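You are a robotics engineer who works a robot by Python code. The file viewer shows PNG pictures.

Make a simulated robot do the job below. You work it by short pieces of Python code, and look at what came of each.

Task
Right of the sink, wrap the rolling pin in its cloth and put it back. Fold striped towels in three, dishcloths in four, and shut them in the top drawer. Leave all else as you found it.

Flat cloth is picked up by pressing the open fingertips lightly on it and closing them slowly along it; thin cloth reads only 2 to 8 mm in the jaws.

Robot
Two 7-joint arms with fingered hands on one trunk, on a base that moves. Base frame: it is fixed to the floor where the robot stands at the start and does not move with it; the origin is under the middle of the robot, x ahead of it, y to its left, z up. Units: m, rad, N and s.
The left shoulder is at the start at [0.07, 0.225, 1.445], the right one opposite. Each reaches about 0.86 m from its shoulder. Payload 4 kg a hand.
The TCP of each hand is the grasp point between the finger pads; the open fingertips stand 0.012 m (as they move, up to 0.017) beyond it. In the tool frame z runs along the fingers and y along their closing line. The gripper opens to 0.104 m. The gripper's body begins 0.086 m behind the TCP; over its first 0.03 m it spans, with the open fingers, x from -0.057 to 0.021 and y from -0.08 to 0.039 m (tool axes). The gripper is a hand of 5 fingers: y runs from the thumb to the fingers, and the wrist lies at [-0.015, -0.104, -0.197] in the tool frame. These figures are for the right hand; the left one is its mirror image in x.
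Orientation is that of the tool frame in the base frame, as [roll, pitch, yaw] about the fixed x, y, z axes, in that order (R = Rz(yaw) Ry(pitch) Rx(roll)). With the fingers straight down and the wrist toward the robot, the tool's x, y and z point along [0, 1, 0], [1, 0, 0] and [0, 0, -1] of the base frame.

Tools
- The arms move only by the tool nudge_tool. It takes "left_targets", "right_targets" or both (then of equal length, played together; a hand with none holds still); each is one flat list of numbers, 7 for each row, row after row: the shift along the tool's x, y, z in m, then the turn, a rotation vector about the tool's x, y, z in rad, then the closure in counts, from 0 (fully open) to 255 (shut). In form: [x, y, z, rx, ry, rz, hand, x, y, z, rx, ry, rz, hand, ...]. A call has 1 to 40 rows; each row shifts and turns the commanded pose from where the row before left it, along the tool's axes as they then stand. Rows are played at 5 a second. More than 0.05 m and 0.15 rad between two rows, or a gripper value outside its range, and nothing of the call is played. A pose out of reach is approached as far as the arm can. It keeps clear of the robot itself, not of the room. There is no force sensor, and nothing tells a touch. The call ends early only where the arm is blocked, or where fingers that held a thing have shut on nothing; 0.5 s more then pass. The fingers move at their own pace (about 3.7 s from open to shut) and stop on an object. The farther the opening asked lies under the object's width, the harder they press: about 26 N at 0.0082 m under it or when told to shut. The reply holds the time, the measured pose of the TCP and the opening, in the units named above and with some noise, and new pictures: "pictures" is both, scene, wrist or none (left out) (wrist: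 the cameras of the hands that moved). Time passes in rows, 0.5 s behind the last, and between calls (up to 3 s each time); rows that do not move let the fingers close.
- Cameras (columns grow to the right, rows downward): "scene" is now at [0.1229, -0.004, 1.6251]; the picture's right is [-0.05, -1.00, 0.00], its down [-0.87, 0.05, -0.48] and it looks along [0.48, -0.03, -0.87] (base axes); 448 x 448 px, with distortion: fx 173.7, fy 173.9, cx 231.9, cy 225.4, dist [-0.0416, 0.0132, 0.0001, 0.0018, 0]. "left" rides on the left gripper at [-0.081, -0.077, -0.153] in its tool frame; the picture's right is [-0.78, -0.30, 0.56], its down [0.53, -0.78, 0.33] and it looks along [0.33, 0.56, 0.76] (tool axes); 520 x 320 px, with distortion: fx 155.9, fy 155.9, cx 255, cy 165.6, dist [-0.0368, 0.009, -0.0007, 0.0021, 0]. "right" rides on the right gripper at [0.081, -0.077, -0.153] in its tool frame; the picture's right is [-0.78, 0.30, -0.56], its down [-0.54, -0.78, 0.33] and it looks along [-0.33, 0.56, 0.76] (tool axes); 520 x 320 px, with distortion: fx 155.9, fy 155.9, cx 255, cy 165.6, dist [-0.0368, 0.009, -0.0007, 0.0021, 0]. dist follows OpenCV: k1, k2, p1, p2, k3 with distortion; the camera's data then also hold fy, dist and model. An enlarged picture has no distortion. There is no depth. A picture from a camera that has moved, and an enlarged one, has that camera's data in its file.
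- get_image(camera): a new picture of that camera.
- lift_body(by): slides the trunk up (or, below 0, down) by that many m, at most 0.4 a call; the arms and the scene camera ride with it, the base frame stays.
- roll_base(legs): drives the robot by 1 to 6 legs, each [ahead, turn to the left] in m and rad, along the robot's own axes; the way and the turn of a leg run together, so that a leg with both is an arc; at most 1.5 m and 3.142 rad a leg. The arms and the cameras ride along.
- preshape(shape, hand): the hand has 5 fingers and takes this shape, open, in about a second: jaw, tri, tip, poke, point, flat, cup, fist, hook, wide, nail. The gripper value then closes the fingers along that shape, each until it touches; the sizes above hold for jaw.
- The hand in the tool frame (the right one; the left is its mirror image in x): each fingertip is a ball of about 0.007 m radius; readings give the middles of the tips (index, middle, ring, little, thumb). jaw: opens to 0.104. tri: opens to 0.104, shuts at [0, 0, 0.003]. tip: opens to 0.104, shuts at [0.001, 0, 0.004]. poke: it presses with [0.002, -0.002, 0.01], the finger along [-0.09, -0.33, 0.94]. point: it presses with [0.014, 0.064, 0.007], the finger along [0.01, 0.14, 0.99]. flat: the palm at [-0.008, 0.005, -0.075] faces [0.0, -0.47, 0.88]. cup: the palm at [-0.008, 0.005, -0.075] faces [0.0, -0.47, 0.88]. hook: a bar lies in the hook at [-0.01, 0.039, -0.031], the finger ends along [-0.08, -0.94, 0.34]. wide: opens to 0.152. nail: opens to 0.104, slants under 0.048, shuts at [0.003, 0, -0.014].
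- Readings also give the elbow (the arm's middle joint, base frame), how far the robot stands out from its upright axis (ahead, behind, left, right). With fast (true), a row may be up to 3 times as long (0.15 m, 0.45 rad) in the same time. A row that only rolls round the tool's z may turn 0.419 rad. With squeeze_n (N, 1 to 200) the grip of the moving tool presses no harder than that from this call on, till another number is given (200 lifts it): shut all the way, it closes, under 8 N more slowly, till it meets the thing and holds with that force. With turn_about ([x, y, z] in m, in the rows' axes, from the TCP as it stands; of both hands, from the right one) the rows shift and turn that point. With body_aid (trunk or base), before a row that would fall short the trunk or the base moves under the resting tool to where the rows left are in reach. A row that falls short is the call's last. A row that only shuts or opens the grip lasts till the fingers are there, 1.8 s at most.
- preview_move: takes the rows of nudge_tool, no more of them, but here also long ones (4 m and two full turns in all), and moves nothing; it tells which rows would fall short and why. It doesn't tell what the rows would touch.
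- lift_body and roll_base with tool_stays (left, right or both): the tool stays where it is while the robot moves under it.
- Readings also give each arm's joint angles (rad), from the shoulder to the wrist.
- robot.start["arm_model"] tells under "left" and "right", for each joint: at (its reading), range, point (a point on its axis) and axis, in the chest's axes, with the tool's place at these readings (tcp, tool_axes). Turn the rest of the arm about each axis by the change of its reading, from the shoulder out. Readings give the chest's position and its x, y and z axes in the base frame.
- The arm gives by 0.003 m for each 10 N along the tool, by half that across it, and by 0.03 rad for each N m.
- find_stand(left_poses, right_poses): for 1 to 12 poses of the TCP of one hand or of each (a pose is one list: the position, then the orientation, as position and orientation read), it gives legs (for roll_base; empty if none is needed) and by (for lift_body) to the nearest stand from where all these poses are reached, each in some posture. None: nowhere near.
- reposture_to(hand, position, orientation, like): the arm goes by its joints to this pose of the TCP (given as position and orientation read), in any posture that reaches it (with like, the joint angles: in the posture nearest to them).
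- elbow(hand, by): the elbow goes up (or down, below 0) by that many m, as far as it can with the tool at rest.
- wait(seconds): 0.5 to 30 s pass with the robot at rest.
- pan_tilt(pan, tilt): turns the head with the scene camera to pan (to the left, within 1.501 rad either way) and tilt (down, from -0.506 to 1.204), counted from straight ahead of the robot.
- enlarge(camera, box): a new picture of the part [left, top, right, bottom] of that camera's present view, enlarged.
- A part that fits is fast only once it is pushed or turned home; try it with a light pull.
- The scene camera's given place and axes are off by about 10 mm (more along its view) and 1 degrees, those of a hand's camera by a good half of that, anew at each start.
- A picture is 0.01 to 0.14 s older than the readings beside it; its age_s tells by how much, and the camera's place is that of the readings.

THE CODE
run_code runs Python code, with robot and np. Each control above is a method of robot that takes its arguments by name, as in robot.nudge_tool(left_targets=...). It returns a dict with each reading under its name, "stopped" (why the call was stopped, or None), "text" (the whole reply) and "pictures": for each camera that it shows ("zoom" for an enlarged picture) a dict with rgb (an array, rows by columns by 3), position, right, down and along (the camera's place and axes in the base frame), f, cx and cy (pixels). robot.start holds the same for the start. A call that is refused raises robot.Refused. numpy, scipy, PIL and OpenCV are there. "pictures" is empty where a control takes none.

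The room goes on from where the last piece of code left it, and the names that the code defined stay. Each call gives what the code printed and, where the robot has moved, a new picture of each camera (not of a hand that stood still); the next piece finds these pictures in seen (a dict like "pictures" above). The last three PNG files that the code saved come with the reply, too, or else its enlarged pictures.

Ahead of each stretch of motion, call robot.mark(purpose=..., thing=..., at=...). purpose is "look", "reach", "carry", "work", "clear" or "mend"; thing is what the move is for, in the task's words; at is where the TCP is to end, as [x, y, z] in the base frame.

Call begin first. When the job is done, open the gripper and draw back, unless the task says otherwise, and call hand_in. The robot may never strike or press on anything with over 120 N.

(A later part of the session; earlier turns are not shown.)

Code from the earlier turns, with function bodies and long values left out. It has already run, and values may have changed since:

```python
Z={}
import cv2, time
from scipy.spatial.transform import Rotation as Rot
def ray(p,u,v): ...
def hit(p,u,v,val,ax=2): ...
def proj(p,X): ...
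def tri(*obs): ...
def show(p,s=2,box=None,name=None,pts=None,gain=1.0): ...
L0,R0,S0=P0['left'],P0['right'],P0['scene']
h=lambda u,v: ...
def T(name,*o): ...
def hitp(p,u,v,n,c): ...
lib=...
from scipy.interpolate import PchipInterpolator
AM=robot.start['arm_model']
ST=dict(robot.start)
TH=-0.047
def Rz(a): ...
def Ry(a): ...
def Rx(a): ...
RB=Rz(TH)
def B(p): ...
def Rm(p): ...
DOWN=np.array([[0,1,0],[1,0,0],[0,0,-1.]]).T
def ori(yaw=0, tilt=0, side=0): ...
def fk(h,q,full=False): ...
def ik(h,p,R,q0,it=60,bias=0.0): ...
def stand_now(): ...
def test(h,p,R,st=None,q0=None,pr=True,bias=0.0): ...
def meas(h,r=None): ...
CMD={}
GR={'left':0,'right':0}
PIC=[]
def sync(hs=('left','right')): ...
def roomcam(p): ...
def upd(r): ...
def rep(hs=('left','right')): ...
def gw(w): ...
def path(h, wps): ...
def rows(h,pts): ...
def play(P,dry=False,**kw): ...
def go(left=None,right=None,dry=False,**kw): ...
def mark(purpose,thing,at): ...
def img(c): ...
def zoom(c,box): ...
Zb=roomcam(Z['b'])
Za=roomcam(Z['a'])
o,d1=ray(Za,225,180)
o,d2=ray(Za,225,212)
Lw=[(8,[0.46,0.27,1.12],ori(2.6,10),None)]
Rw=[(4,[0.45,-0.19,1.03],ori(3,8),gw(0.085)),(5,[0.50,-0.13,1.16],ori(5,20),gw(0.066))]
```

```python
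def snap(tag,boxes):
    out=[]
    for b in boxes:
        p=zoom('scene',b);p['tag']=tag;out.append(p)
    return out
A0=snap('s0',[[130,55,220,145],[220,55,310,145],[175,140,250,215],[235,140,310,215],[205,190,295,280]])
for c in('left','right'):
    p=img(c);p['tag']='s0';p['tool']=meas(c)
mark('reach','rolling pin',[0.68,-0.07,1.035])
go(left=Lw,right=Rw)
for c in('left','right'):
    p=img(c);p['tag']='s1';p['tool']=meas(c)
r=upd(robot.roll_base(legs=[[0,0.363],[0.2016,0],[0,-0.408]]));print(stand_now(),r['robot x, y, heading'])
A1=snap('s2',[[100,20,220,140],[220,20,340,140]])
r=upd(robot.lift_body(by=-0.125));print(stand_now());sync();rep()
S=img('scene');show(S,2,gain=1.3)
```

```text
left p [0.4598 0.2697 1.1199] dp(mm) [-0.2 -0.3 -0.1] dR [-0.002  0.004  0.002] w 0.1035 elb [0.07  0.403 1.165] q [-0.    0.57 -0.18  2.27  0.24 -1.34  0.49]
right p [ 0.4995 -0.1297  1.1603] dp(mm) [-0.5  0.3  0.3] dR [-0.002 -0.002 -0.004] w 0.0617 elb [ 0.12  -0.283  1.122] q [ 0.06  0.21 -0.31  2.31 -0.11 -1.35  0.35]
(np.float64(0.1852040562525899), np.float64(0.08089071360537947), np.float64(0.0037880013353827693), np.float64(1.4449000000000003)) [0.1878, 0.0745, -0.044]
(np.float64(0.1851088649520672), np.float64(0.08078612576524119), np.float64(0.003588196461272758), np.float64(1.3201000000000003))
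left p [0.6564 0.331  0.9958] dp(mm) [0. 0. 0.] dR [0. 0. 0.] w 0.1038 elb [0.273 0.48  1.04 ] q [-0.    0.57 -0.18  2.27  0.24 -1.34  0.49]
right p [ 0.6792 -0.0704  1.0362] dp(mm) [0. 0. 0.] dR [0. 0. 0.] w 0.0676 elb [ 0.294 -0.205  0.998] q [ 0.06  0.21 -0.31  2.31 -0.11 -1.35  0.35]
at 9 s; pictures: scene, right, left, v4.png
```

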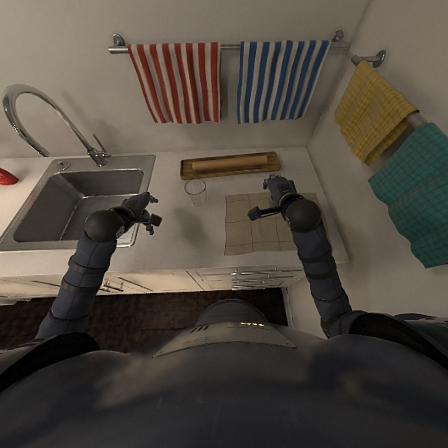

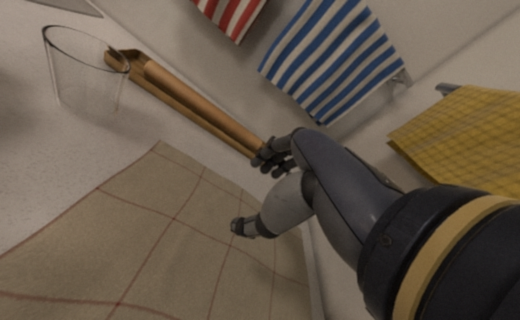

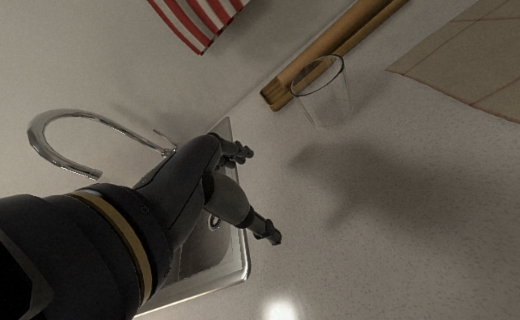

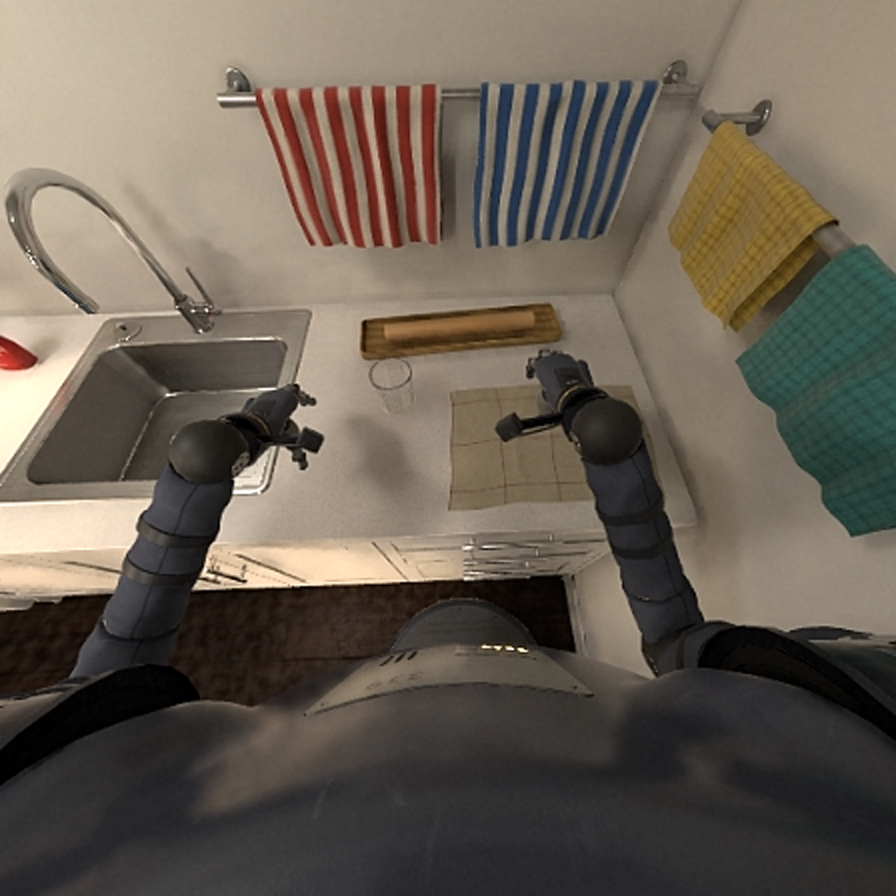

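```python
A3=snap('s3',[[165,140,240,215],[225,140,300,215],[215,185,290,260],[285,180,360,265],[105,25,225,135],[230,25,350,135]])
for c in('left','right'):
    p=img(c);p['tag']='s3';p['tool']=meas(c)
S['tag']='s3'
def ortho(p,z=0.915,X=(0.42,1.1),Y=(-0.4,0.45),res=0.001):
    xs=np.arange(X[1],X[0],-res);ys=np.arange(Y[1],Y[0],-res)
    G=np.stack(np.broadcast_arrays(xs[:,None],ys[None,:],z),-1).reshape(-1,3)
    uv=proj(p,G);dd=(G-p['position']);dz=dd@p['along'];uv[dz<0.35*np.linalg.norm(dd,axis=1)]=-99
    uv=uv.reshape(len(xs),len(ys),2).astype(np.float32)
    return cv2.remap(p['rgb'],uv[...,0],uv[...,1],cv2.INTER_CUBIC)
HV={(p['cam'],p['tag']):p for p in PIC if p['cam']!='scene' and 'tag' in p}
def tile(ims,n=2):
    while len(ims)%n: ims=ims+[ims[0]*0]
    return np.vstack([np.hstack(ims[i:i+n]) for i in range(0,len(ims),n)])
def mosaic(ps,**k):
    o=None
    for p in ps:
        a=ortho(p,**k)
        if o is None:o=a
        else:
            m=cv2.erode((a.sum(2)>0).astype(np.uint8),np.ones((7,7)))>0;o[m]=a[m]
    return o
show(tile([mosaic(A0),mosaic(A3)]),1,gain=1.4)
show(tile([ortho(HV[c,t]) for t in('s0','s1','s3') for c in('left','right')]),0.8,gain=1.4)
```

```text
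at 9 s; pictures: v5.png, v6.png
```

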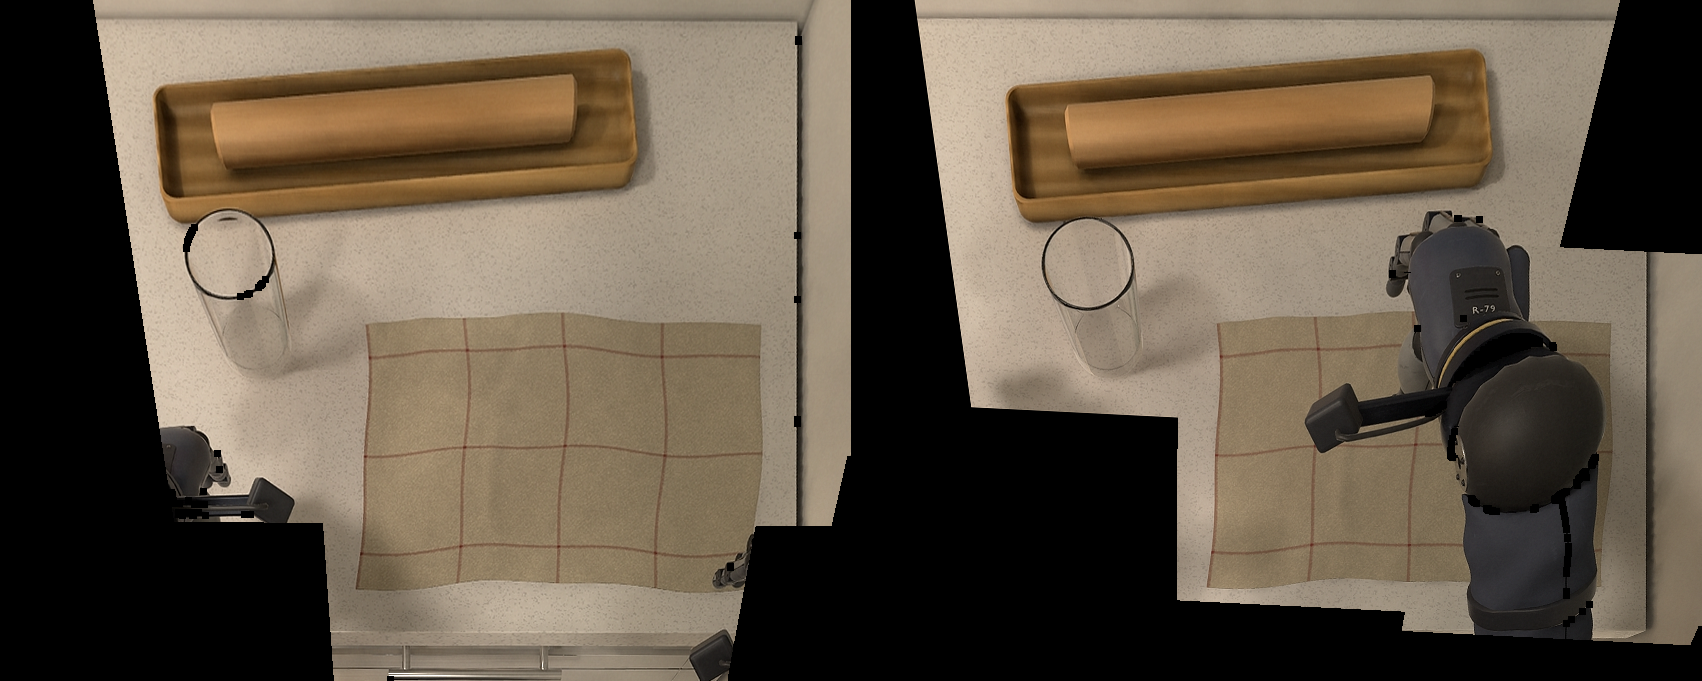

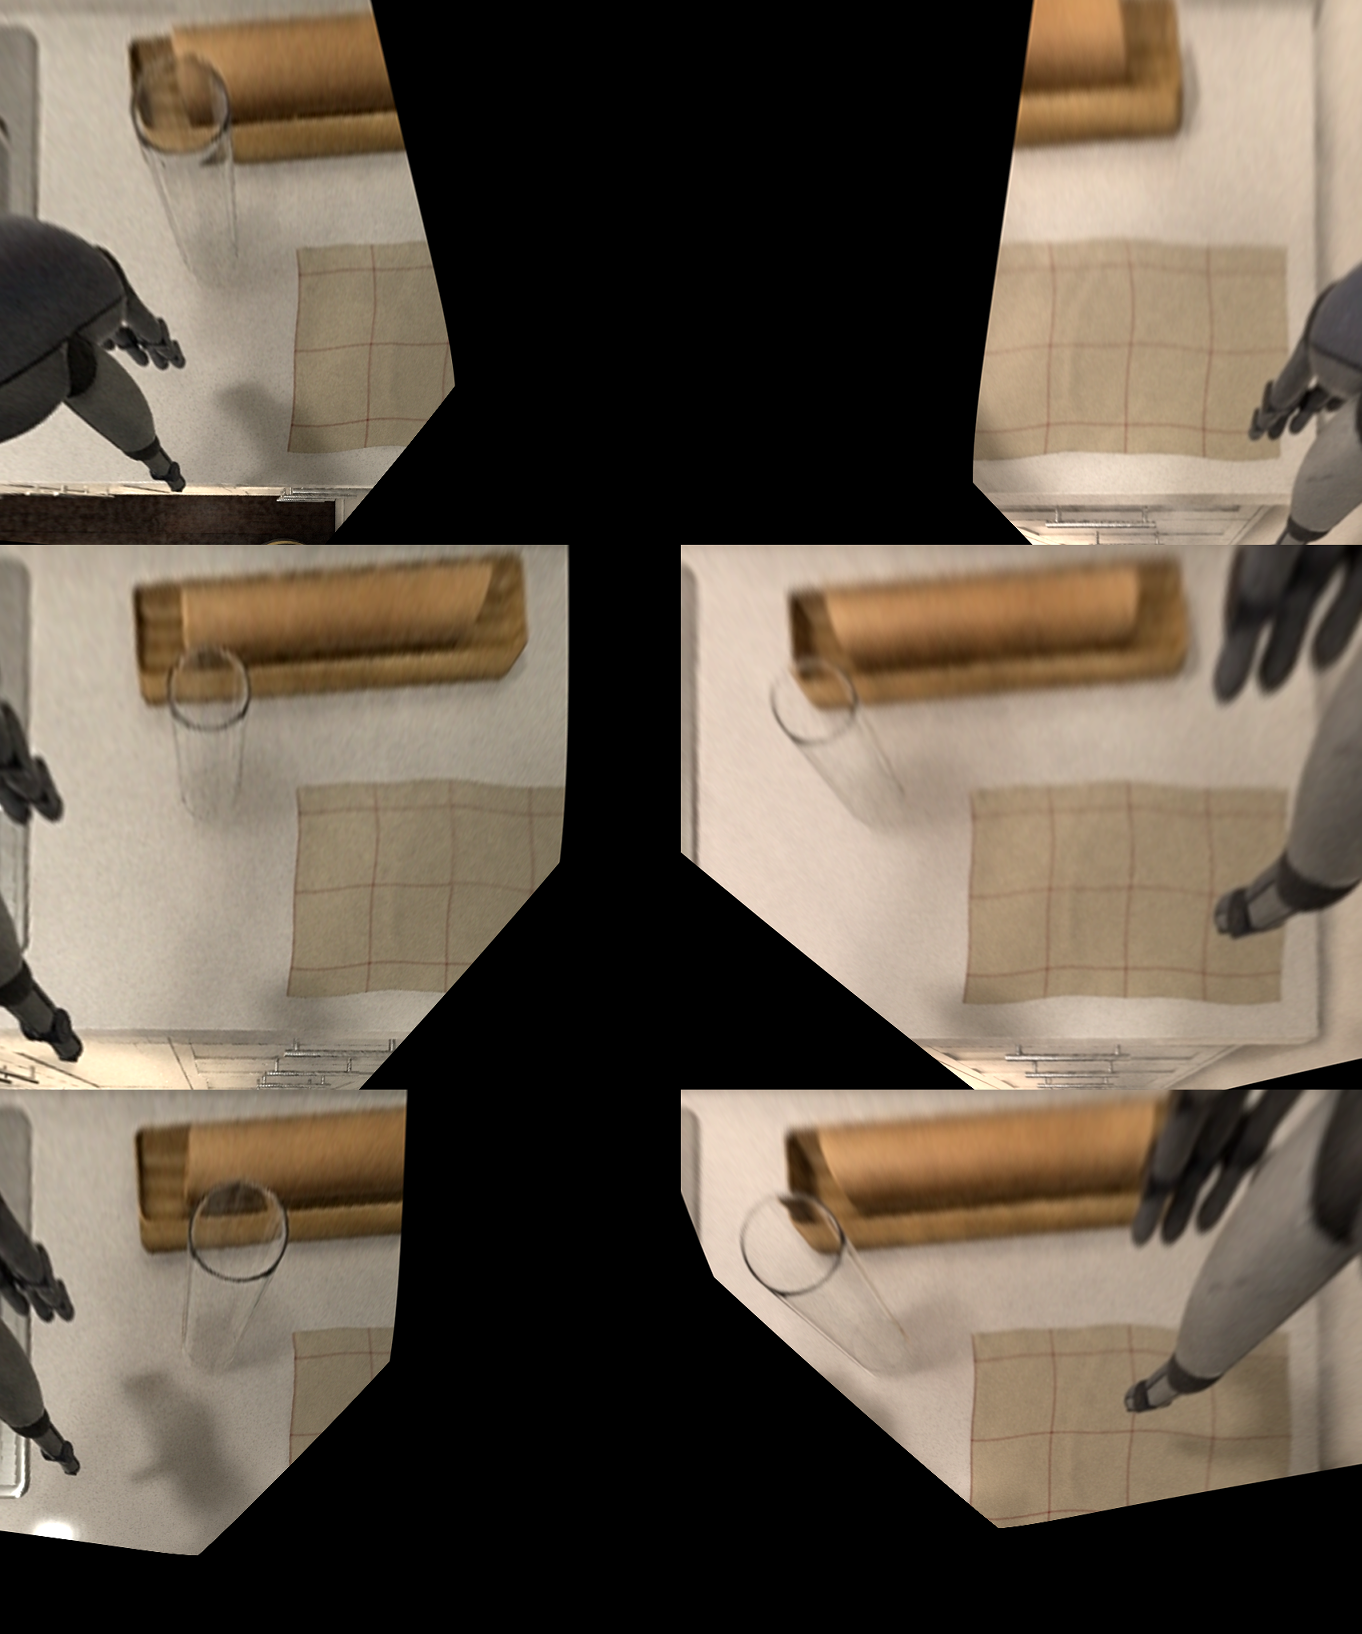

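```python
from scipy.optimize import least_squares
ref=mosaic(A0)
fp=[(367,324),(370,356),(365,455),(361,553),(357,589),(466,320),(467,350),(465,447),(461,546),(458,583),(563,314),(564,347),(565,445),(559,546),(558,582),(662,324),(662,355),(665,456),(656,553),(656,587),(760,325),(760,356),(761,454)]
def feat(im):
    g=cv2.GaussianBlur(np.log(im.astype(np.float32)+8),(0,0),1.5); a=g[...,1]*0.7+g[...,2]*0.3
    return a-cv2.GaussianBlur(a,(0,0),10)
Fr=feat(ref);OBS=[]
views=[p for p in A0+A3 if 'tag' in p]+list(HV.values())
for p in views:
    o=ortho(p);F=feat(o);valid=(o.sum(2)>0);n=0
    for i,(u,v) in enumerate(fp):
        w=18;s=16
        if not valid[v-w-4:v+w+4,u-w-4:u+w+4].all(): continue
        m=cv2.matchTemplate(F[v-w-s:v+w+s+1,u-w-s:u+w+s+1],Fr[v-w:v+w+1,u-w:u+w+1],cv2.TM_CCOEFF_NORMED)
        _,mx,_,(a,b)=cv2.minMaxLoc(m)
        if mx<0.72 or min(a,b)==0 or max(a,b)==2*s: continue
        da=0.5*(m[b,a-1]-m[b,a+1])/(m[b,a-1]-2*m[b,a]+m[b,a+1]);db=0.5*(m[b-1,a]-m[b+1,a])/(m[b-1,a]-2*m[b,a]+m[b+1,a])
        X=np.array([1.1-(v+b-s+db)*.001,0.45-(u+a-s+da)*.001,0.915])
        OBS.append((p,i,proj(p,X)[0]));n+=1
    print(p['cam'],p['tag'],n)
CAL={c:np.zeros(6) for c in('scene','left','right')}
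def corr(p,x=None):
    x=CAL[p['cam']] if x is None else x
    M=np.array([p['right'],p['down'],p['along']]).T;q=dict(p)
    q['position']=p['position']+M@x[:3];M=M@Rot.from_rotvec(x[3:]).as_matrix()
    q['right'],q['down'],q['along']=M.T;return q
cams=['scene','left','right']
def res(x):
    P=np.c_[x[19:].reshape(-1,2),np.full(len(fp),x[18])];r=[]
    for p,i,uv in OBS:
        k=cams.index(p['cam']);q=corr(p,x[6*k:6*k+6]);d=np.linalg.norm(P[i]-q['position'])
        r+=list((proj(q,P[i])[0]-uv)/p['f']*d/0.0012)
    r+=list(x[:6]/np.r_[[.007]*3,[.012]*3])+list(x[6:12]/np.r_[[.004]*3,[.007]*3])+list(x[12:18]/np.r_[[.004]*3,[.007]*3])
    return np.array(r)
x0=np.r_[np.zeros(18),0.915,np.array([(1.1-v*.001,0.45-u*.001) for u,v in fp]).ravel()]
s=least_squares(res,x0,loss='soft_l1')
sd=np.sqrt(np.diag(np.linalg.inv(s.jac.T@s.jac)))
print(s.x[:18].reshape(3,6),s.x[18],sd[:19],np.sqrt(np.mean(s.fun**2)))
print((s.x[19:]-x0[19:]).reshape(-1,2).mean(0))
for k,c in enumerate(cams): CAL[c]=s.x[6*k:6*k+6]
show(corr(HV['right','s3']),2)
```

```text
scene s0 0
scene s0 0
scene s0 6
scene s0 9
scene s0 12
scene s3 2
scene s3 2
scene s3 9
scene s3 2
scene s3 0
scene s3 0
left s0 4
right s0 10
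left s1 3
right s1 0
left s3 1
right s3 3
[[ 0.0036  0.0031  0.0449  0.0134 -0.0087 -0.0062]
 [ 0.0088 -0.0001  0.0211 -0.0039 -0.0032 -0.0084]
 [-0.012  -0.0006  0.0219  0.0118 -0.0057 -0.0006]] 0.9012261009220529 [0.0057 0.0042 0.0112 0.0042 0.0044 0.0074 0.0062 0.0036 0.0089 0.007
 0.0073 0.0101 0.0069 0.0036 0.0102 0.0056 0.0072 0.0039 0.0105] 1.7507907106833422
[0.0143 0.0074]
at 9 s; pictures: v7.png
```

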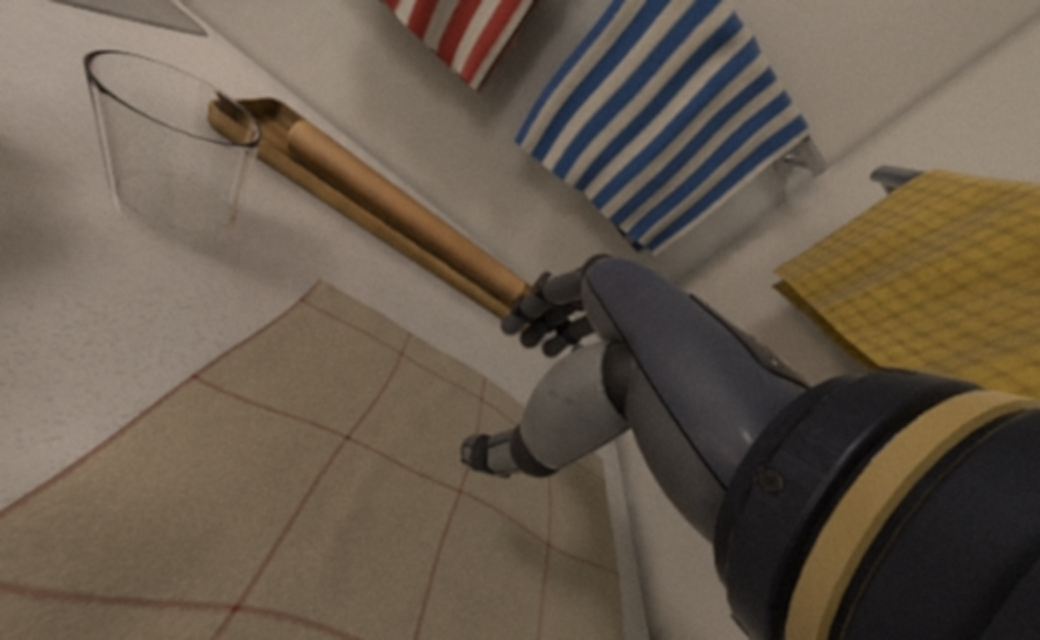

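```python
HZ=[]
for c,bs in(('right',[[60,120,220,280],[170,140,330,300],[0,200,160,320]]),('left',[[370,0,520,150]])):
    for b in bs:
        p=zoom(c,b);p['tag']='s3z';HZ.append(p)
def feat(im,sg=2.5):
    g=np.log(im.astype(np.float32)+8); a=g[...,1]*1.0+g[...,2]*0.3-0.6*g[...,0]
    return cv2.GaussianBlur(a,(0,0),sg)-cv2.GaussianBlur(a,(0,0),12)
Fr=feat(ref);OBS=[];vis=[]
views=A0+A3+list(HV.values())+HZ
for p in views:
    o=ortho(p);F=feat(o);valid=(o.max(2)>45);out=[]
    for i,(u,v) in enumerate(fp):
        w=22;s=16
        if not valid[v-w-8:v+w+8,u-w-8:u+w+8].all(): continue
        m=cv2.matchTemplate(F[v-w-s:v+w+s+1,u-w-s:u+w+s+1],Fr[v-w:v+w+1,u-w:u+w+1],cv2.TM_CCOEFF_NORMED)
        _,mx,_,(a,b)=cv2.minMaxLoc(m)
        if mx<0.75 or min(a,b)==0 or max(a,b)==2*s: continue
        da=0.5*(m[b,a-1]-m[b,a+1])/(m[b,a-1]-2*m[b,a]+m[b,a+1]);db=0.5*(m[b-1,a]-m[b+1,a])/(m[b-1,a]-2*m[b,a]+m[b+1,a])
        X=np.array([1.1-(v+b-s+db)*.001,0.45-(u+a-s+da)*.001,0.915])
        OBS.append((p,i,proj(p,X)[0]));out.append((i,round(float(a-s+da),1),round(float(b-s+db),1)))
    print(p['cam'],p['tag'],out)
s=least_squares(res,x0,loss='cauchy')
sd=np.sqrt(np.diag(np.linalg.inv(s.jac.T@s.jac)))
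print(s.x[:18].reshape(3,6),s.x[18],sd[:19],np.sqrt(np.mean(s.fun**2)),np.median(abs(s.fun)))
print((s.x[19:]-x0[19:]).reshape(-1,2).mean(0))
def tips(h):
    p,R=meas(h);return p+np.array(ST[h+'_fingertips'])@R.T
zr=zoom('right',[215,120,315,260]);zl=zoom('left',[205,125,305,260])
show(zr,1.5,pts=tips('right'),gain=1.6);show(zl,1.5,pts=tips('left'),gain=1.6)
```

```text
scene s0 []
scene s0 []
scene s0 [(0, 0.0, 0.0), (1, 0.0, 0.0), (2, -0.0, -0.1), (5, -0.0, 0.0), (6, -0.0, -0.0), (7, -0.1, -0.0)]
scene s0 [(10, -0.0, 0.0), (11, -0.0, 0.0), (12, 0.0, 0.0), (15, 0.0, 0.0), (16, -0.0, -0.0), (17, 0.1, -0.1), (20, 0.1, 0.0), (21, -0.0, 0.0), (22, 0.0, 0.1)]
scene s0 [(2, -0.0, -0.0), (7, 0.0, 0.0), (8, 0.0, 0.0), (9, 0.0, -0.0), (12, 0.0, 0.0), (13, 0.0, -0.0), (14, 0.0, -0.0), (17, 0.0, -0.0), (18, 0.0, 0.0), (19, 0.0, -0.0)]
scene s3 [(0, 0.1, -1.1), (1, 0.2, -1.0)]
scene s3 [(5, -0.1, -1.0), (6, -0.2, -1.2)]
scene s3 [(0, 0.4, -1.0), (1, 0.1, -1.1), (2, 0.2, -1.5), (3, 0.0, -1.3), (5, -0.1, -1.1), (6, -0.1, -1.3), (8, -0.0, -1.7), (13, -0.9, -1.7)]
scene s3 [(20, -0.7, -1.6)]
scene s3 []
scene s3 []
left s0 [(0, 5.1, -13.3), (1, 4.7, -14.2), (5, 0.7, -12.1), (6, 0.3, -13.4)]
right s0 [(5, -2.4, -14.5), (6, -2.2, -14.8), (7, -2.5, -15.3), (8, -1.9, -15.3), (9, -2.2, -15.0), (10, -5.0, -14.6), (11, -3.1, -14.4), (15, -3.1, -14.7), (16, -3.0, -14.9), (20, -4.2, -14.7)]
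left s1 [(2, 2.7, 8.5)]
right s1 []
left s3 []
right s3 [(12, -4.2, 13.3), (20, -2.7, 6.1), (21, -1.6, 8.4)]
right s3z []
right s3z [(12, -3.3, 8.7), (21, -0.3, 0.5)]
right s3z []
left s3z []
Traceback (most recent call last):
  File "code12", line 24, in <module>
    sd=np.sqrt(np.diag(np.linalg.inv(s.jac.T@s.jac)))
                       ~~~~~~~~~~~~~^^^^^^^^^^^^^^^
numpy.linalg.LinAlgError: Singular matrix
at 9 s; pictures: 039_zoom.png, 040_zoom.png, 041_zoom.png
```

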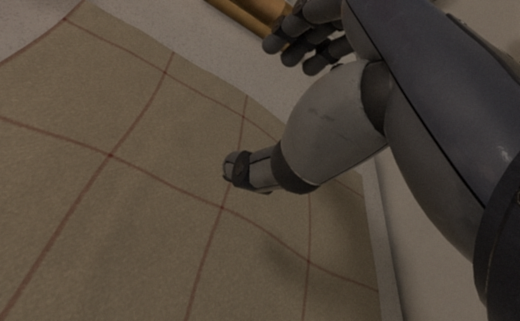

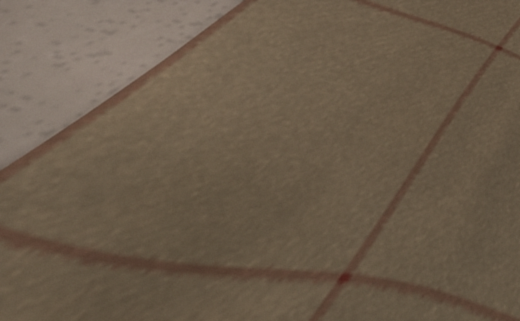

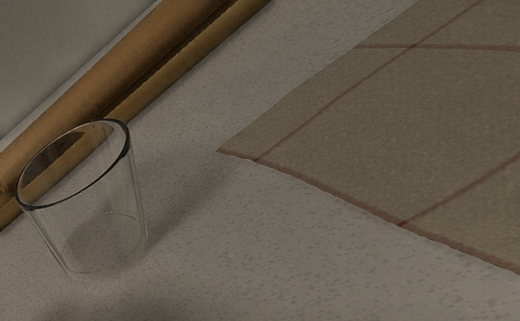

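```python
OBS=[]
for p in views:
    o=ortho(p);F=feat(o);valid=(o.max(2)>45);out=[]
    for i,(u,v) in enumerate(fp):
        w=22;sr=36
        if not valid[v-w-25:v+w+8,u-w-8:u+w+8].all() and p['cam']!='scene': continue
        if not valid[v-w-8:v+w+8,u-w-8:u+w+8].all(): continue
        m=cv2.matchTemplate(F[v-w-sr:v+w+sr+1,u-w-sr:u+w+sr+1],Fr[v-w:v+w+1,u-w:u+w+1],cv2.TM_CCOEFF_NORMED)
        m[sr+8:]=-1;m[:,:sr-12]=-1;m[:,sr+13:]=-1
        _,mx,_,(a,b)=cv2.minMaxLoc(m)
        if mx<0.7 or b==0 or b>=sr+7 or abs(a-sr)>=12: continue
        da=0.5*(m[b,a-1]-m[b,a+1])/(m[b,a-1]-2*m[b,a]+m[b,a+1]);db=0.5*(m[b-1,a]-m[b+1,a])/(m[b-1,a]-2*m[b,a]+m[b+1,a])
        X=np.array([1.1-(v+b-sr+db)*.001,0.45-(u+a-sr+da)*.001,0.915])
        OBS.append((p,i,proj(p,X)[0]));out.append((i,round(float(a-sr+da),1),round(float(b-sr+db),1)))
    if p['cam']!='scene':print(p['cam'],p['tag'],out)
s=least_squares(res,x0,loss='cauchy')
sd=np.sqrt(np.diag(np.linalg.pinv(s.jac.T@s.jac)))
print(s.x[:18].reshape(3,6),s.x[18],sd[:19],np.sqrt(np.mean(s.fun**2)),np.median(abs(s.fun)))
print((s.x[19:]-x0[19:]).reshape(-1,2).mean(0))
def tips(h):
    p,R=meas(h);return p+np.array(ST[h+'_fingertips'])@R.T
zr=zoom('right',[215,120,315,260]);zl=zoom('left',[205,125,305,260])
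for k,c in enumerate(cams): CAL[c]=s.x[6*k:6*k+6]
show(corr(zr),2,pts=tips('right'),gain=1.8);show(corr(zl),2,pts=tips('left'),gain=1.8)
```

```text
left s0 [(0, 5.1, -13.3), (1, 4.7, -14.2), (2, 4.1, -18.1), (5, 0.7, -12.1), (6, 0.3, -13.4), (7, -0.7, -17.3), (8, -1.2, -21.7)]
right s0 [(5, -2.4, -14.5), (6, -2.2, -14.8), (7, -2.5, -15.3), (8, -1.9, -15.3), (9, -2.2, -15.0), (10, -5.0, -14.6), (11, -3.1, -14.4), (12, -2.3, -16.0), (13, -1.8, -15.7), (14, -1.8, -16.1), (15, -3.1, -14.7), (16, -3.0, -14.9), (17, -2.1, -15.8), (18, -1.5, -16.0), (19, -1.7, -16.6), (20, -4.2, -14.7), (21, -3.9, -16.7)]
left s1 [(0, 4.9, -20.9), (1, 4.5, -21.9), (2, 3.8, -22.5), (3, 3.4, -23.9), (5, 3.7, -20.4), (6, 3.0, -20.4), (7, 1.7, -22.2), (8, 0.8, -23.3), (9, 1.0, -23.9), (10, 1.3, -19.8), (11, 0.3, -19.7), (12, 0.1, -22.0), (15, -0.0, -19.9), (16, -0.1, -19.8)]
right s1 [(0, -4.4, -16.6), (1, -4.5, -16.7), (2, -3.3, -16.2), (3, -2.0, -16.0), (5, -4.1, -16.9), (6, -4.1, -17.3), (7, -3.2, -16.7), (8, -2.8, -16.3), (9, -2.4, -16.8), (10, -3.3, -17.5), (11, -3.2, -17.7), (12, -2.9, -17.4), (13, -2.0, -16.8), (14, -2.0, -17.3), (15, -3.5, -17.7), (16, -3.3, -18.7), (18, -1.5, -17.8), (19, -1.1, -17.7)]
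left s3 [(0, -0.3, -20.8), (1, -0.6, -22.0)]
right s3 [(0, -2.1, -18.3), (1, -1.9, -18.5), (2, -1.3, -18.5), (5, -2.2, -19.0), (6, -1.9, -19.2), (7, -1.2, -18.8), (10, -1.8, -19.5), (17, 0.3, -19.1), (20, -2.7, 6.1)]
right s3z [(0, -1.7, -18.6), (1, -1.6, -18.5), (2, -1.1, -18.3), (5, -1.5, -18.8), (6, -1.3, -19.0), (7, -0.8, -18.6), (10, -1.0, -19.5)]
right s3z [(5, -1.5, -18.8), (6, -1.3, -18.9), (7, -0.8, -18.6), (10, -1.1, -19.3)]
right s3z []
left s3z [(0, -0.7, -20.3), (1, -1.1, -21.0)]
code13:18: RuntimeWarning: invalid value encountered in sqrt
  sd=np.sqrt(np.diag(np.linalg.pinv(s.jac.T@s.jac)))
[[ 0.0004 -0.0123  0.0038  0.0003  0.003   0.0042]
 [-0.0047  0.0064 -0.0127 -0.0051 -0.0004  0.0019]
 [ 0.0003  0.0047  0.0005 -0.0056  0.0088  0.0064]] 0.9115560480198057 [0.0043 0.0029 0.0022 0.0028 0.0024 0.0027 0.0039 0.0028 0.0028 0.0022
 0.0022 0.0026 0.0033 0.0035 0.0021 0.0023 0.0018 0.0015 0.0036] 1.5425556164630345 0.16207502454836584
[-0.0126  0.0117]
at 9 s; pictures: v8.png, v9.png
```

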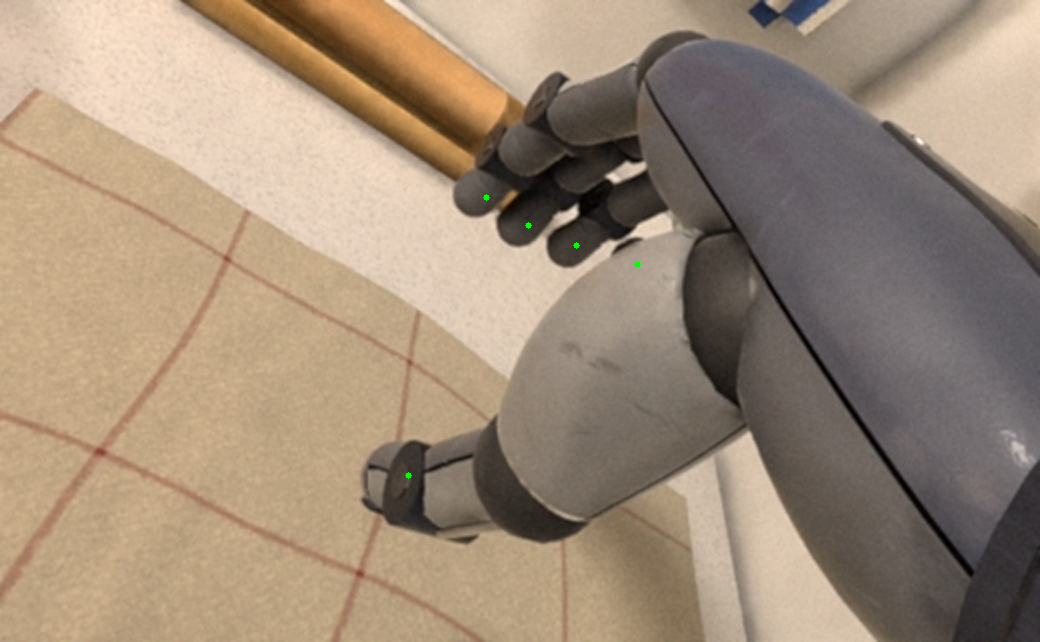

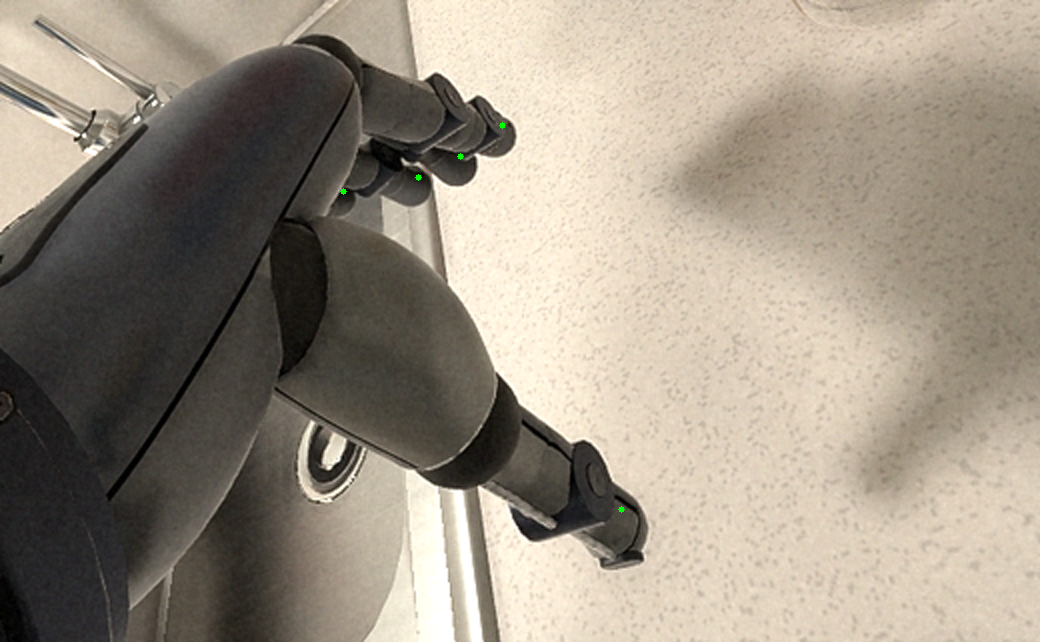

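```python
FT=[(zr,tips('right')[i],h(*uv)) for i,uv in[(0,(475,195)),(1,(519,224)),(2,(568,246))]]+[(zl,tips('left')[i],h(*uv)) for i,uv in[(0,(496,137)),(1,(455,166)),(2,(411,186))]]
def res2(x):
    r=list(res(x))+list((x[19:]-x0[19:])/0.05)
    for p,X,uv in FT:
        k=cams.index(p['cam']);q=corr(p,x[6*k:6*k+6]);d=np.linalg.norm(X-q['position'])
        r+=list((proj(q,X)[0]-uv)/p['f']*d/0.001)
    return np.array(r)
OBS=[o for o in OBS if not(o[0]['cam']=='right' and o[1]>=20 and o[0]['tag']=='s3')]
s=least_squares(res2,x0,x_scale=0.001)
sd=np.sqrt(np.diag(np.linalg.pinv(s.jac.T@s.jac)))
print(s.x[:18].reshape(3,6),s.x[18],sd[:19],np.sqrt(np.mean(s.fun**2)),abs(s.fun).max())
print(np.median((s.x[19:]-x0[19:]).reshape(-1,2),0))
for k,c in enumerate(cams): CAL[c]=s.x[6*k:6*k+6]
ZC=s.x[18]
def grid(im,X=(0.42,1.1),Y=(-0.4,0.45),res=0.001,step=0.05):
    im=np.clip(im*1.35,0,255).astype(np.uint8)
    for x in np.arange(np.ceil(X[0]/step)*step,X[1],step):
        v=int(round((X[1]-x)/res));cv2.putText(im,'%.2f'%x,(0,v+4),0,0.4,(0,255,255),1)
        for y in np.arange(np.ceil(Y[0]/step)*step,Y[1],step):
            u=int(round((Y[1]-y)/res));cv2.drawMarker(im,(u,v),(0,255,255),cv2.MARKER_CROSS,5)
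    for y in np.arange(np.ceil(Y[0]/step)*step,Y[1],step): cv2.putText(im,'%.2f'%y,(int((Y[1]-y)/res)-15,12),0,0.4,(0,255,255),1)
    return im
show(grid(mosaic([corr(p) for p in A0],z=ZC)),1)
show(tile([grid(ortho(corr(p),z=ZC+0.025,X=(0.7,1.1))) for p in[A3[0],A3[1],HV['right','s3'],HV['left','s1']]]),1)
```

```text
[[ 0.0028 -0.0139  0.0044  0.0002  0.0033  0.0047]
 [-0.0031  0.0032 -0.0122 -0.0048  0.0002  0.0029]
 [ 0.0033  0.0049  0.0021 -0.0063  0.0084  0.0065]] 0.9117044810823837 [0.0019 0.0019 0.0017 0.0023 0.0022 0.0021 0.0007 0.0006 0.0014 0.0018
 0.0016 0.0016 0.0006 0.0006 0.001  0.0016 0.0015 0.0011 0.0013] 0.3893023659690061 3.051132239457904
[ 0.0188 -0.0074]
at 9 s; pictures: v10.png, v11.png
```

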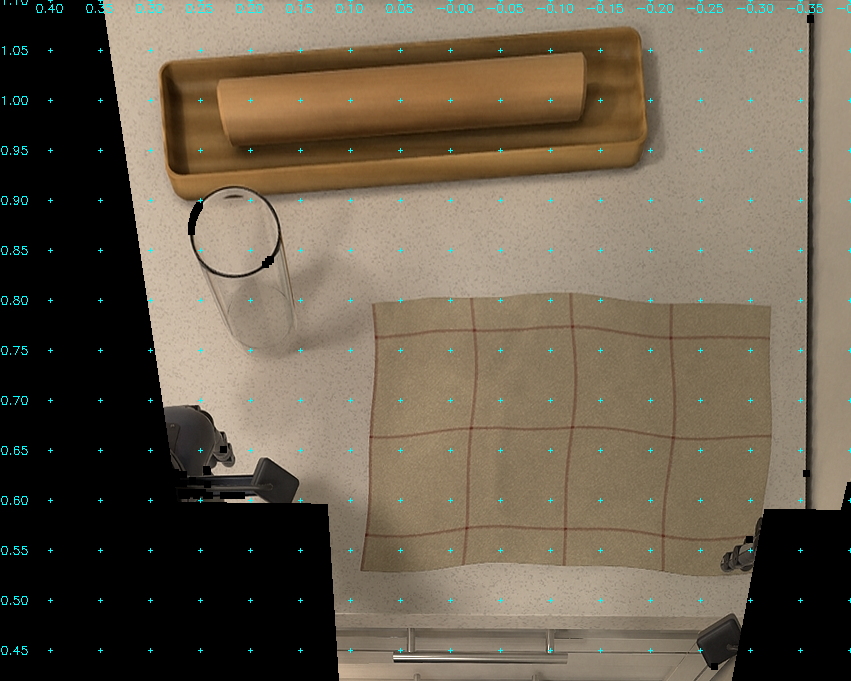

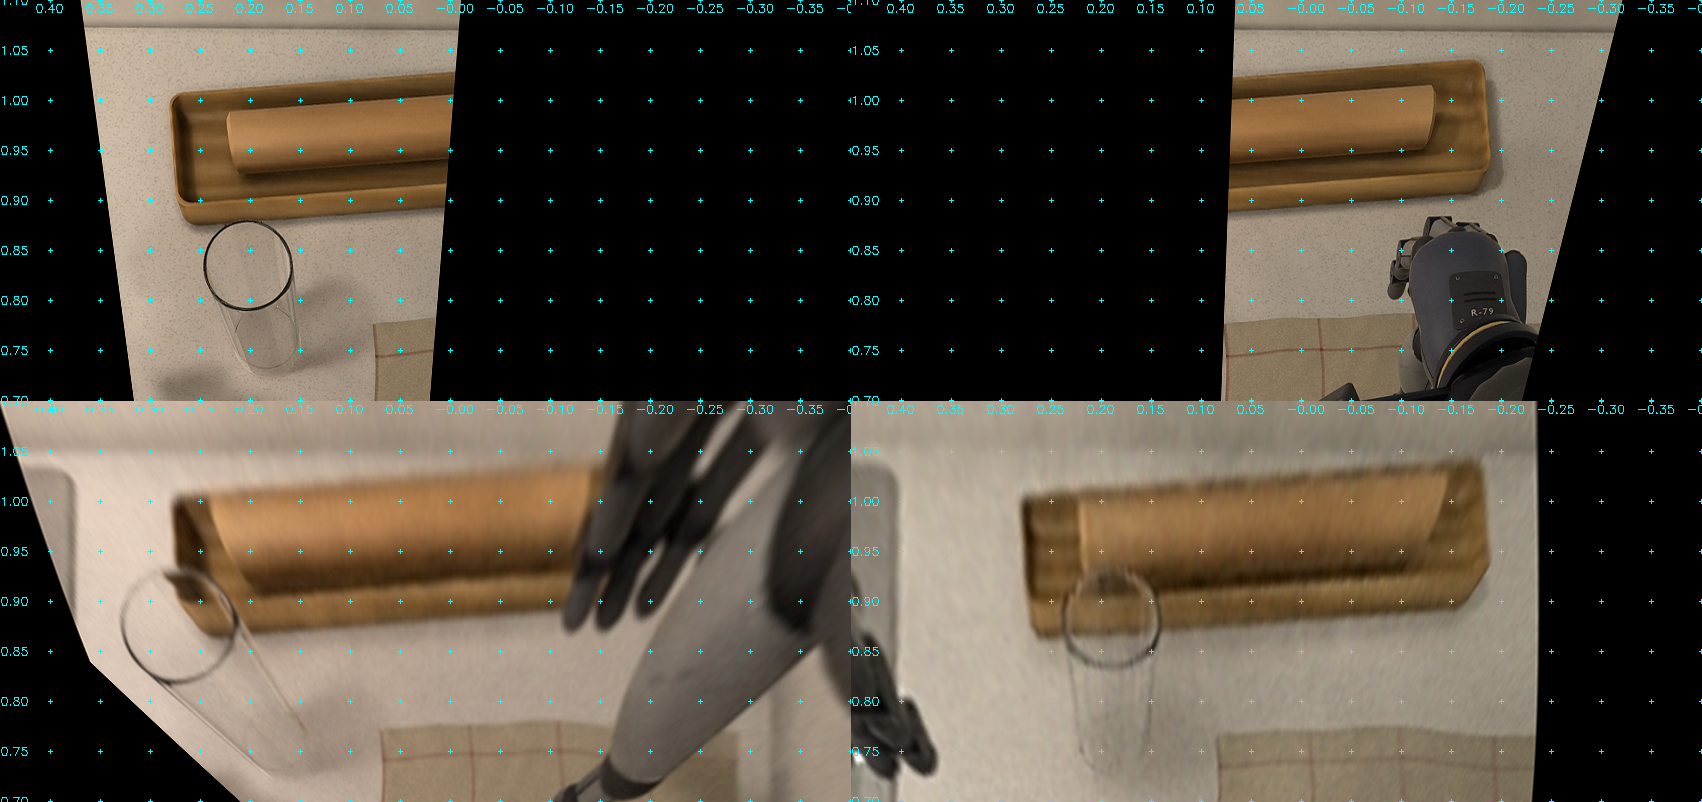

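```python
Zb['cam']='scene';Za['cam']='scene'
def Tc(name,*o):
    X,e=tri(*[(corr(p),u,v) for p,u,v in o]);print(name,X,e);return X
Tc('handleL',(Zb,156,188),(HV['right','s0'],*h(101,172)),(HV['left','s0'],*h(757,433)))
Tc('handleR',(Zb,313,186),(HV['right','s0'],*h(324,312)))
Tc('h2L',(Zb,162,226),(HV['right','s0'],*h(162,262)))
Tc('h2R',(Zb,299,225),(HV['right','s0'],*h(310,350)))
Tc('h3L',(Zb,168,257),(HV['right','s0'],*h(191,312)))
for st in[(0.185,0.08,0.0,1.32),(0.21,0.08,0.0,1.32),(0.185,0.08,0.12,1.32)]:
  for t in(12,16,20):
    test('right',[0.969,0.05,0.937],ori(4.3,t),st,bias=.05)
show(HV['right','s1'],2.5,gain=1.4);show(HV['left','s1'],2.5,gain=1.4)
```

```text
handleL [0.4846 0.0779 0.7946] [0.0138, 0.0068, 0.0195]
handleR [ 0.4836 -0.133   0.8137] [0.0002, 0.0002]
h2L [0.49   0.0663 0.6559] [0.0002, 0.0002]
h2R [ 0.4803 -0.1292  0.6829] [0.0008, 0.0008]
h3L [0.4894 0.0652 0.5047] [0.0019, 0.0019]
right [0.969 0.05  0.937] err 0.000 q [ 1.   -0.23 -0.2   0.43 -0.24 -0.63  0.38] elb [ 0.535 -0.065  1.165] wr [0.827 0.024 1.108]
right [0.969 0.05  0.937] err 0.000 q [ 0.92 -0.23 -0.19  0.55 -0.3  -0.6   0.39] elb [ 0.522 -0.066  1.142] wr [0.816 0.024 1.098]
right [0.969 0.05  0.937] err 0.000 q [ 0.86 -0.23 -0.17  0.63 -0.37 -0.55  0.41] elb [ 0.51  -0.065  1.125] wr [0.805 0.023 1.087]
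right [0.969 0.05  0.937] err 0.000 q [ 0.84 -0.23 -0.19  0.74 -0.25 -0.77  0.32] elb [ 0.531 -0.067  1.12 ] wr [0.827 0.024 1.108]
right [0.969 0.05  0.937] err 0.000 q [ 0.78 -0.23 -0.19  0.81 -0.29 -0.71  0.33] elb [ 0.519 -0.066  1.106] wr [0.816 0.024 1.098]
right [0.969 0.05  0.937] err 0.000 q [ 0.73 -0.24 -0.17  0.86 -0.35 -0.65  0.35] elb [ 0.507 -0.065  1.094] wr [0.805 0.023 1.087]
right [0.969 0.05  0.937] err 0.000 q [ 0.83 -0.11 -0.14  0.78 -0.21 -0.79  0.31] elb [ 0.53  -0.065  1.114] wr [0.827 0.024 1.108]
right [0.969 0.05  0.937] err 0.000 q [ 0.78 -0.12 -0.13  0.84 -0.25 -0.73  0.33] elb [ 0.518 -0.065  1.1  ] wr [0.816 0.024 1.098]
right [0.969 0.05  0.937] err 0.000 q [ 0.73 -0.12 -0.11  0.89 -0.31 -0.66  0.34] elb [ 0.507 -0.064  1.089] wr [0.805 0.023 1.087]
at 9 s; pictures: v12.png, v13.png
```

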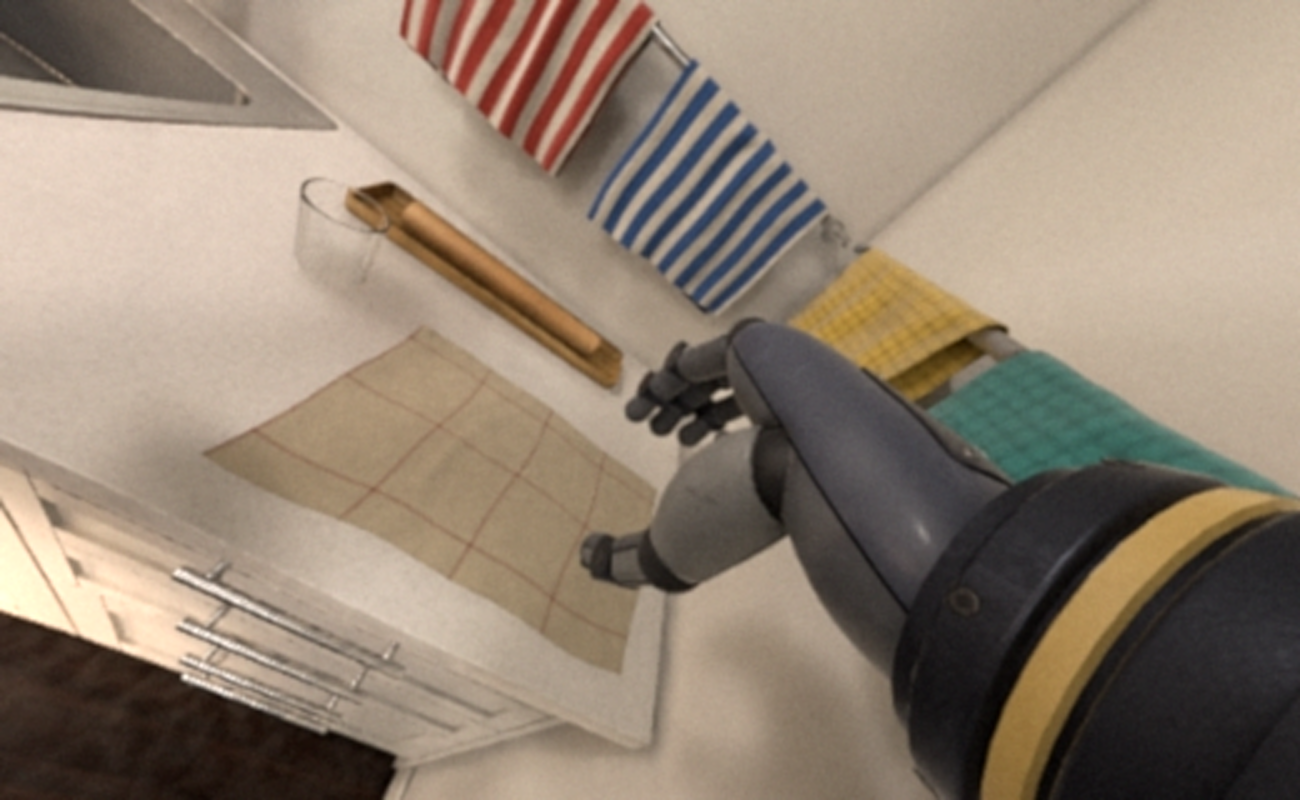

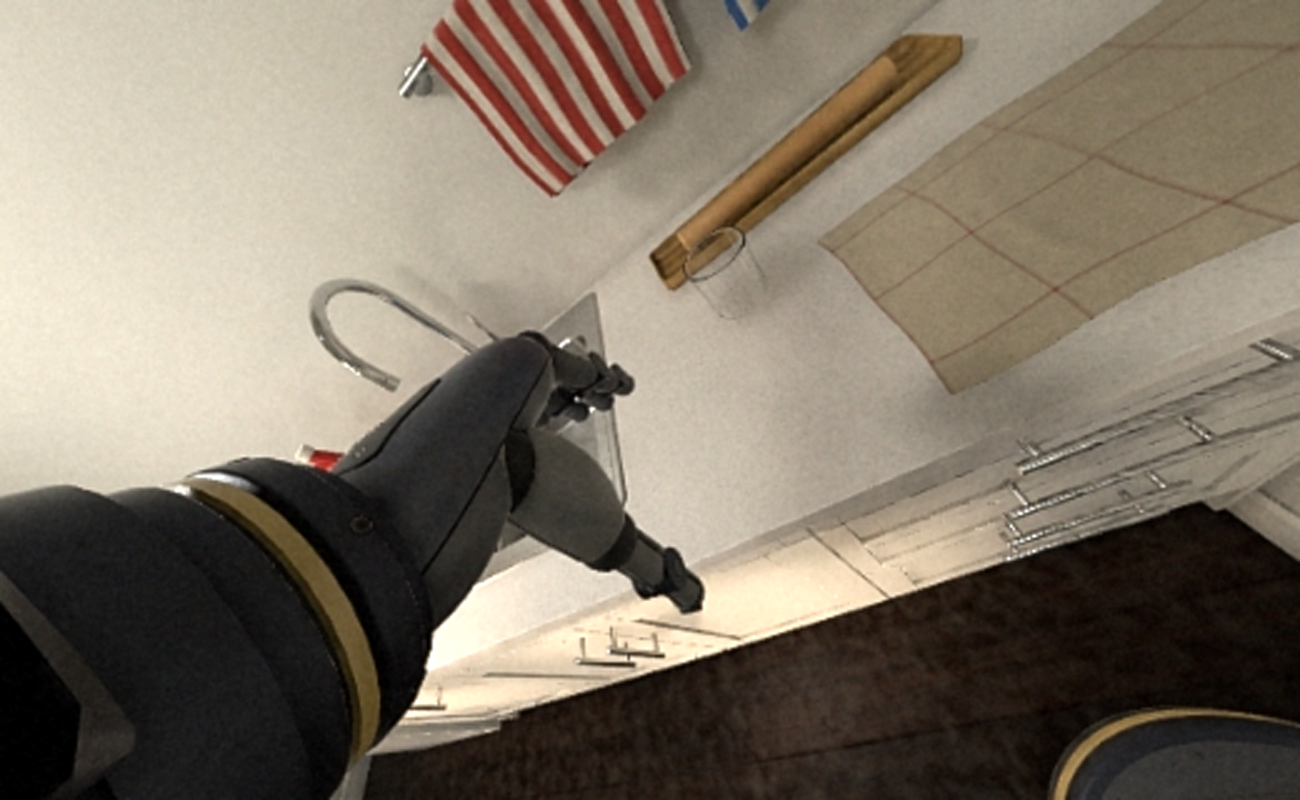

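```python
h3=lambda u,v,s=2.5:((u+.5)/s-.5,(v+.5)/s-.5)
Tc('handleL',(Zb,156,188),(HV['right','s1'],*h3(175,572)),(HV['left','s1'],*h3(1020,470)))
Tc('handleR',(Zb,313,186),(HV['right','s1'],*h3(402,670)))
Tc('postL base',(Zb,172,164),(HV['right','s1'],*h3(225,565)),(HV['left','s1'],*h3(1022,441)))
Rp=ori(4.3,14)
mark('reach','rolling pin',[0.969,0.05,0.937])
go(right=[(5,[0.84,0.0,1.03],ori(4.3,16),None),(5,[0.958,0.05,0.99],Rp,gw(0.062))])
zr=corr(zoom('right',[140,60,380,260]))
pin=np.array([[0.957,0.217,0.937],[0.969,0.045,0.937],[0.982,-0.128,0.937]])
show(zr,2,pts=np.r_[pin,tips('right')],gain=1.5)
```

```text
handleL [0.4855 0.0652 0.8096] [0.0011, 0.0009, 0.0002]
handleR [ 0.4911 -0.1349  0.7956] [0.001, 0.001]
postL base [0.5093 0.0455 0.8116] [0.0069, 0.0055, 0.0027]
right p [0.9585 0.049  0.9884] dp(mm) [ 0.5 -1.  -1.6] dR [-0.002  0.002 -0.003] w 0.0639 elb [ 0.536 -0.122  1.146] q [ 0.97 -0.03 -0.7   0.82  0.09 -0.87  0.6 ]
at 11 s; pictures: scene, right, v14.png
```

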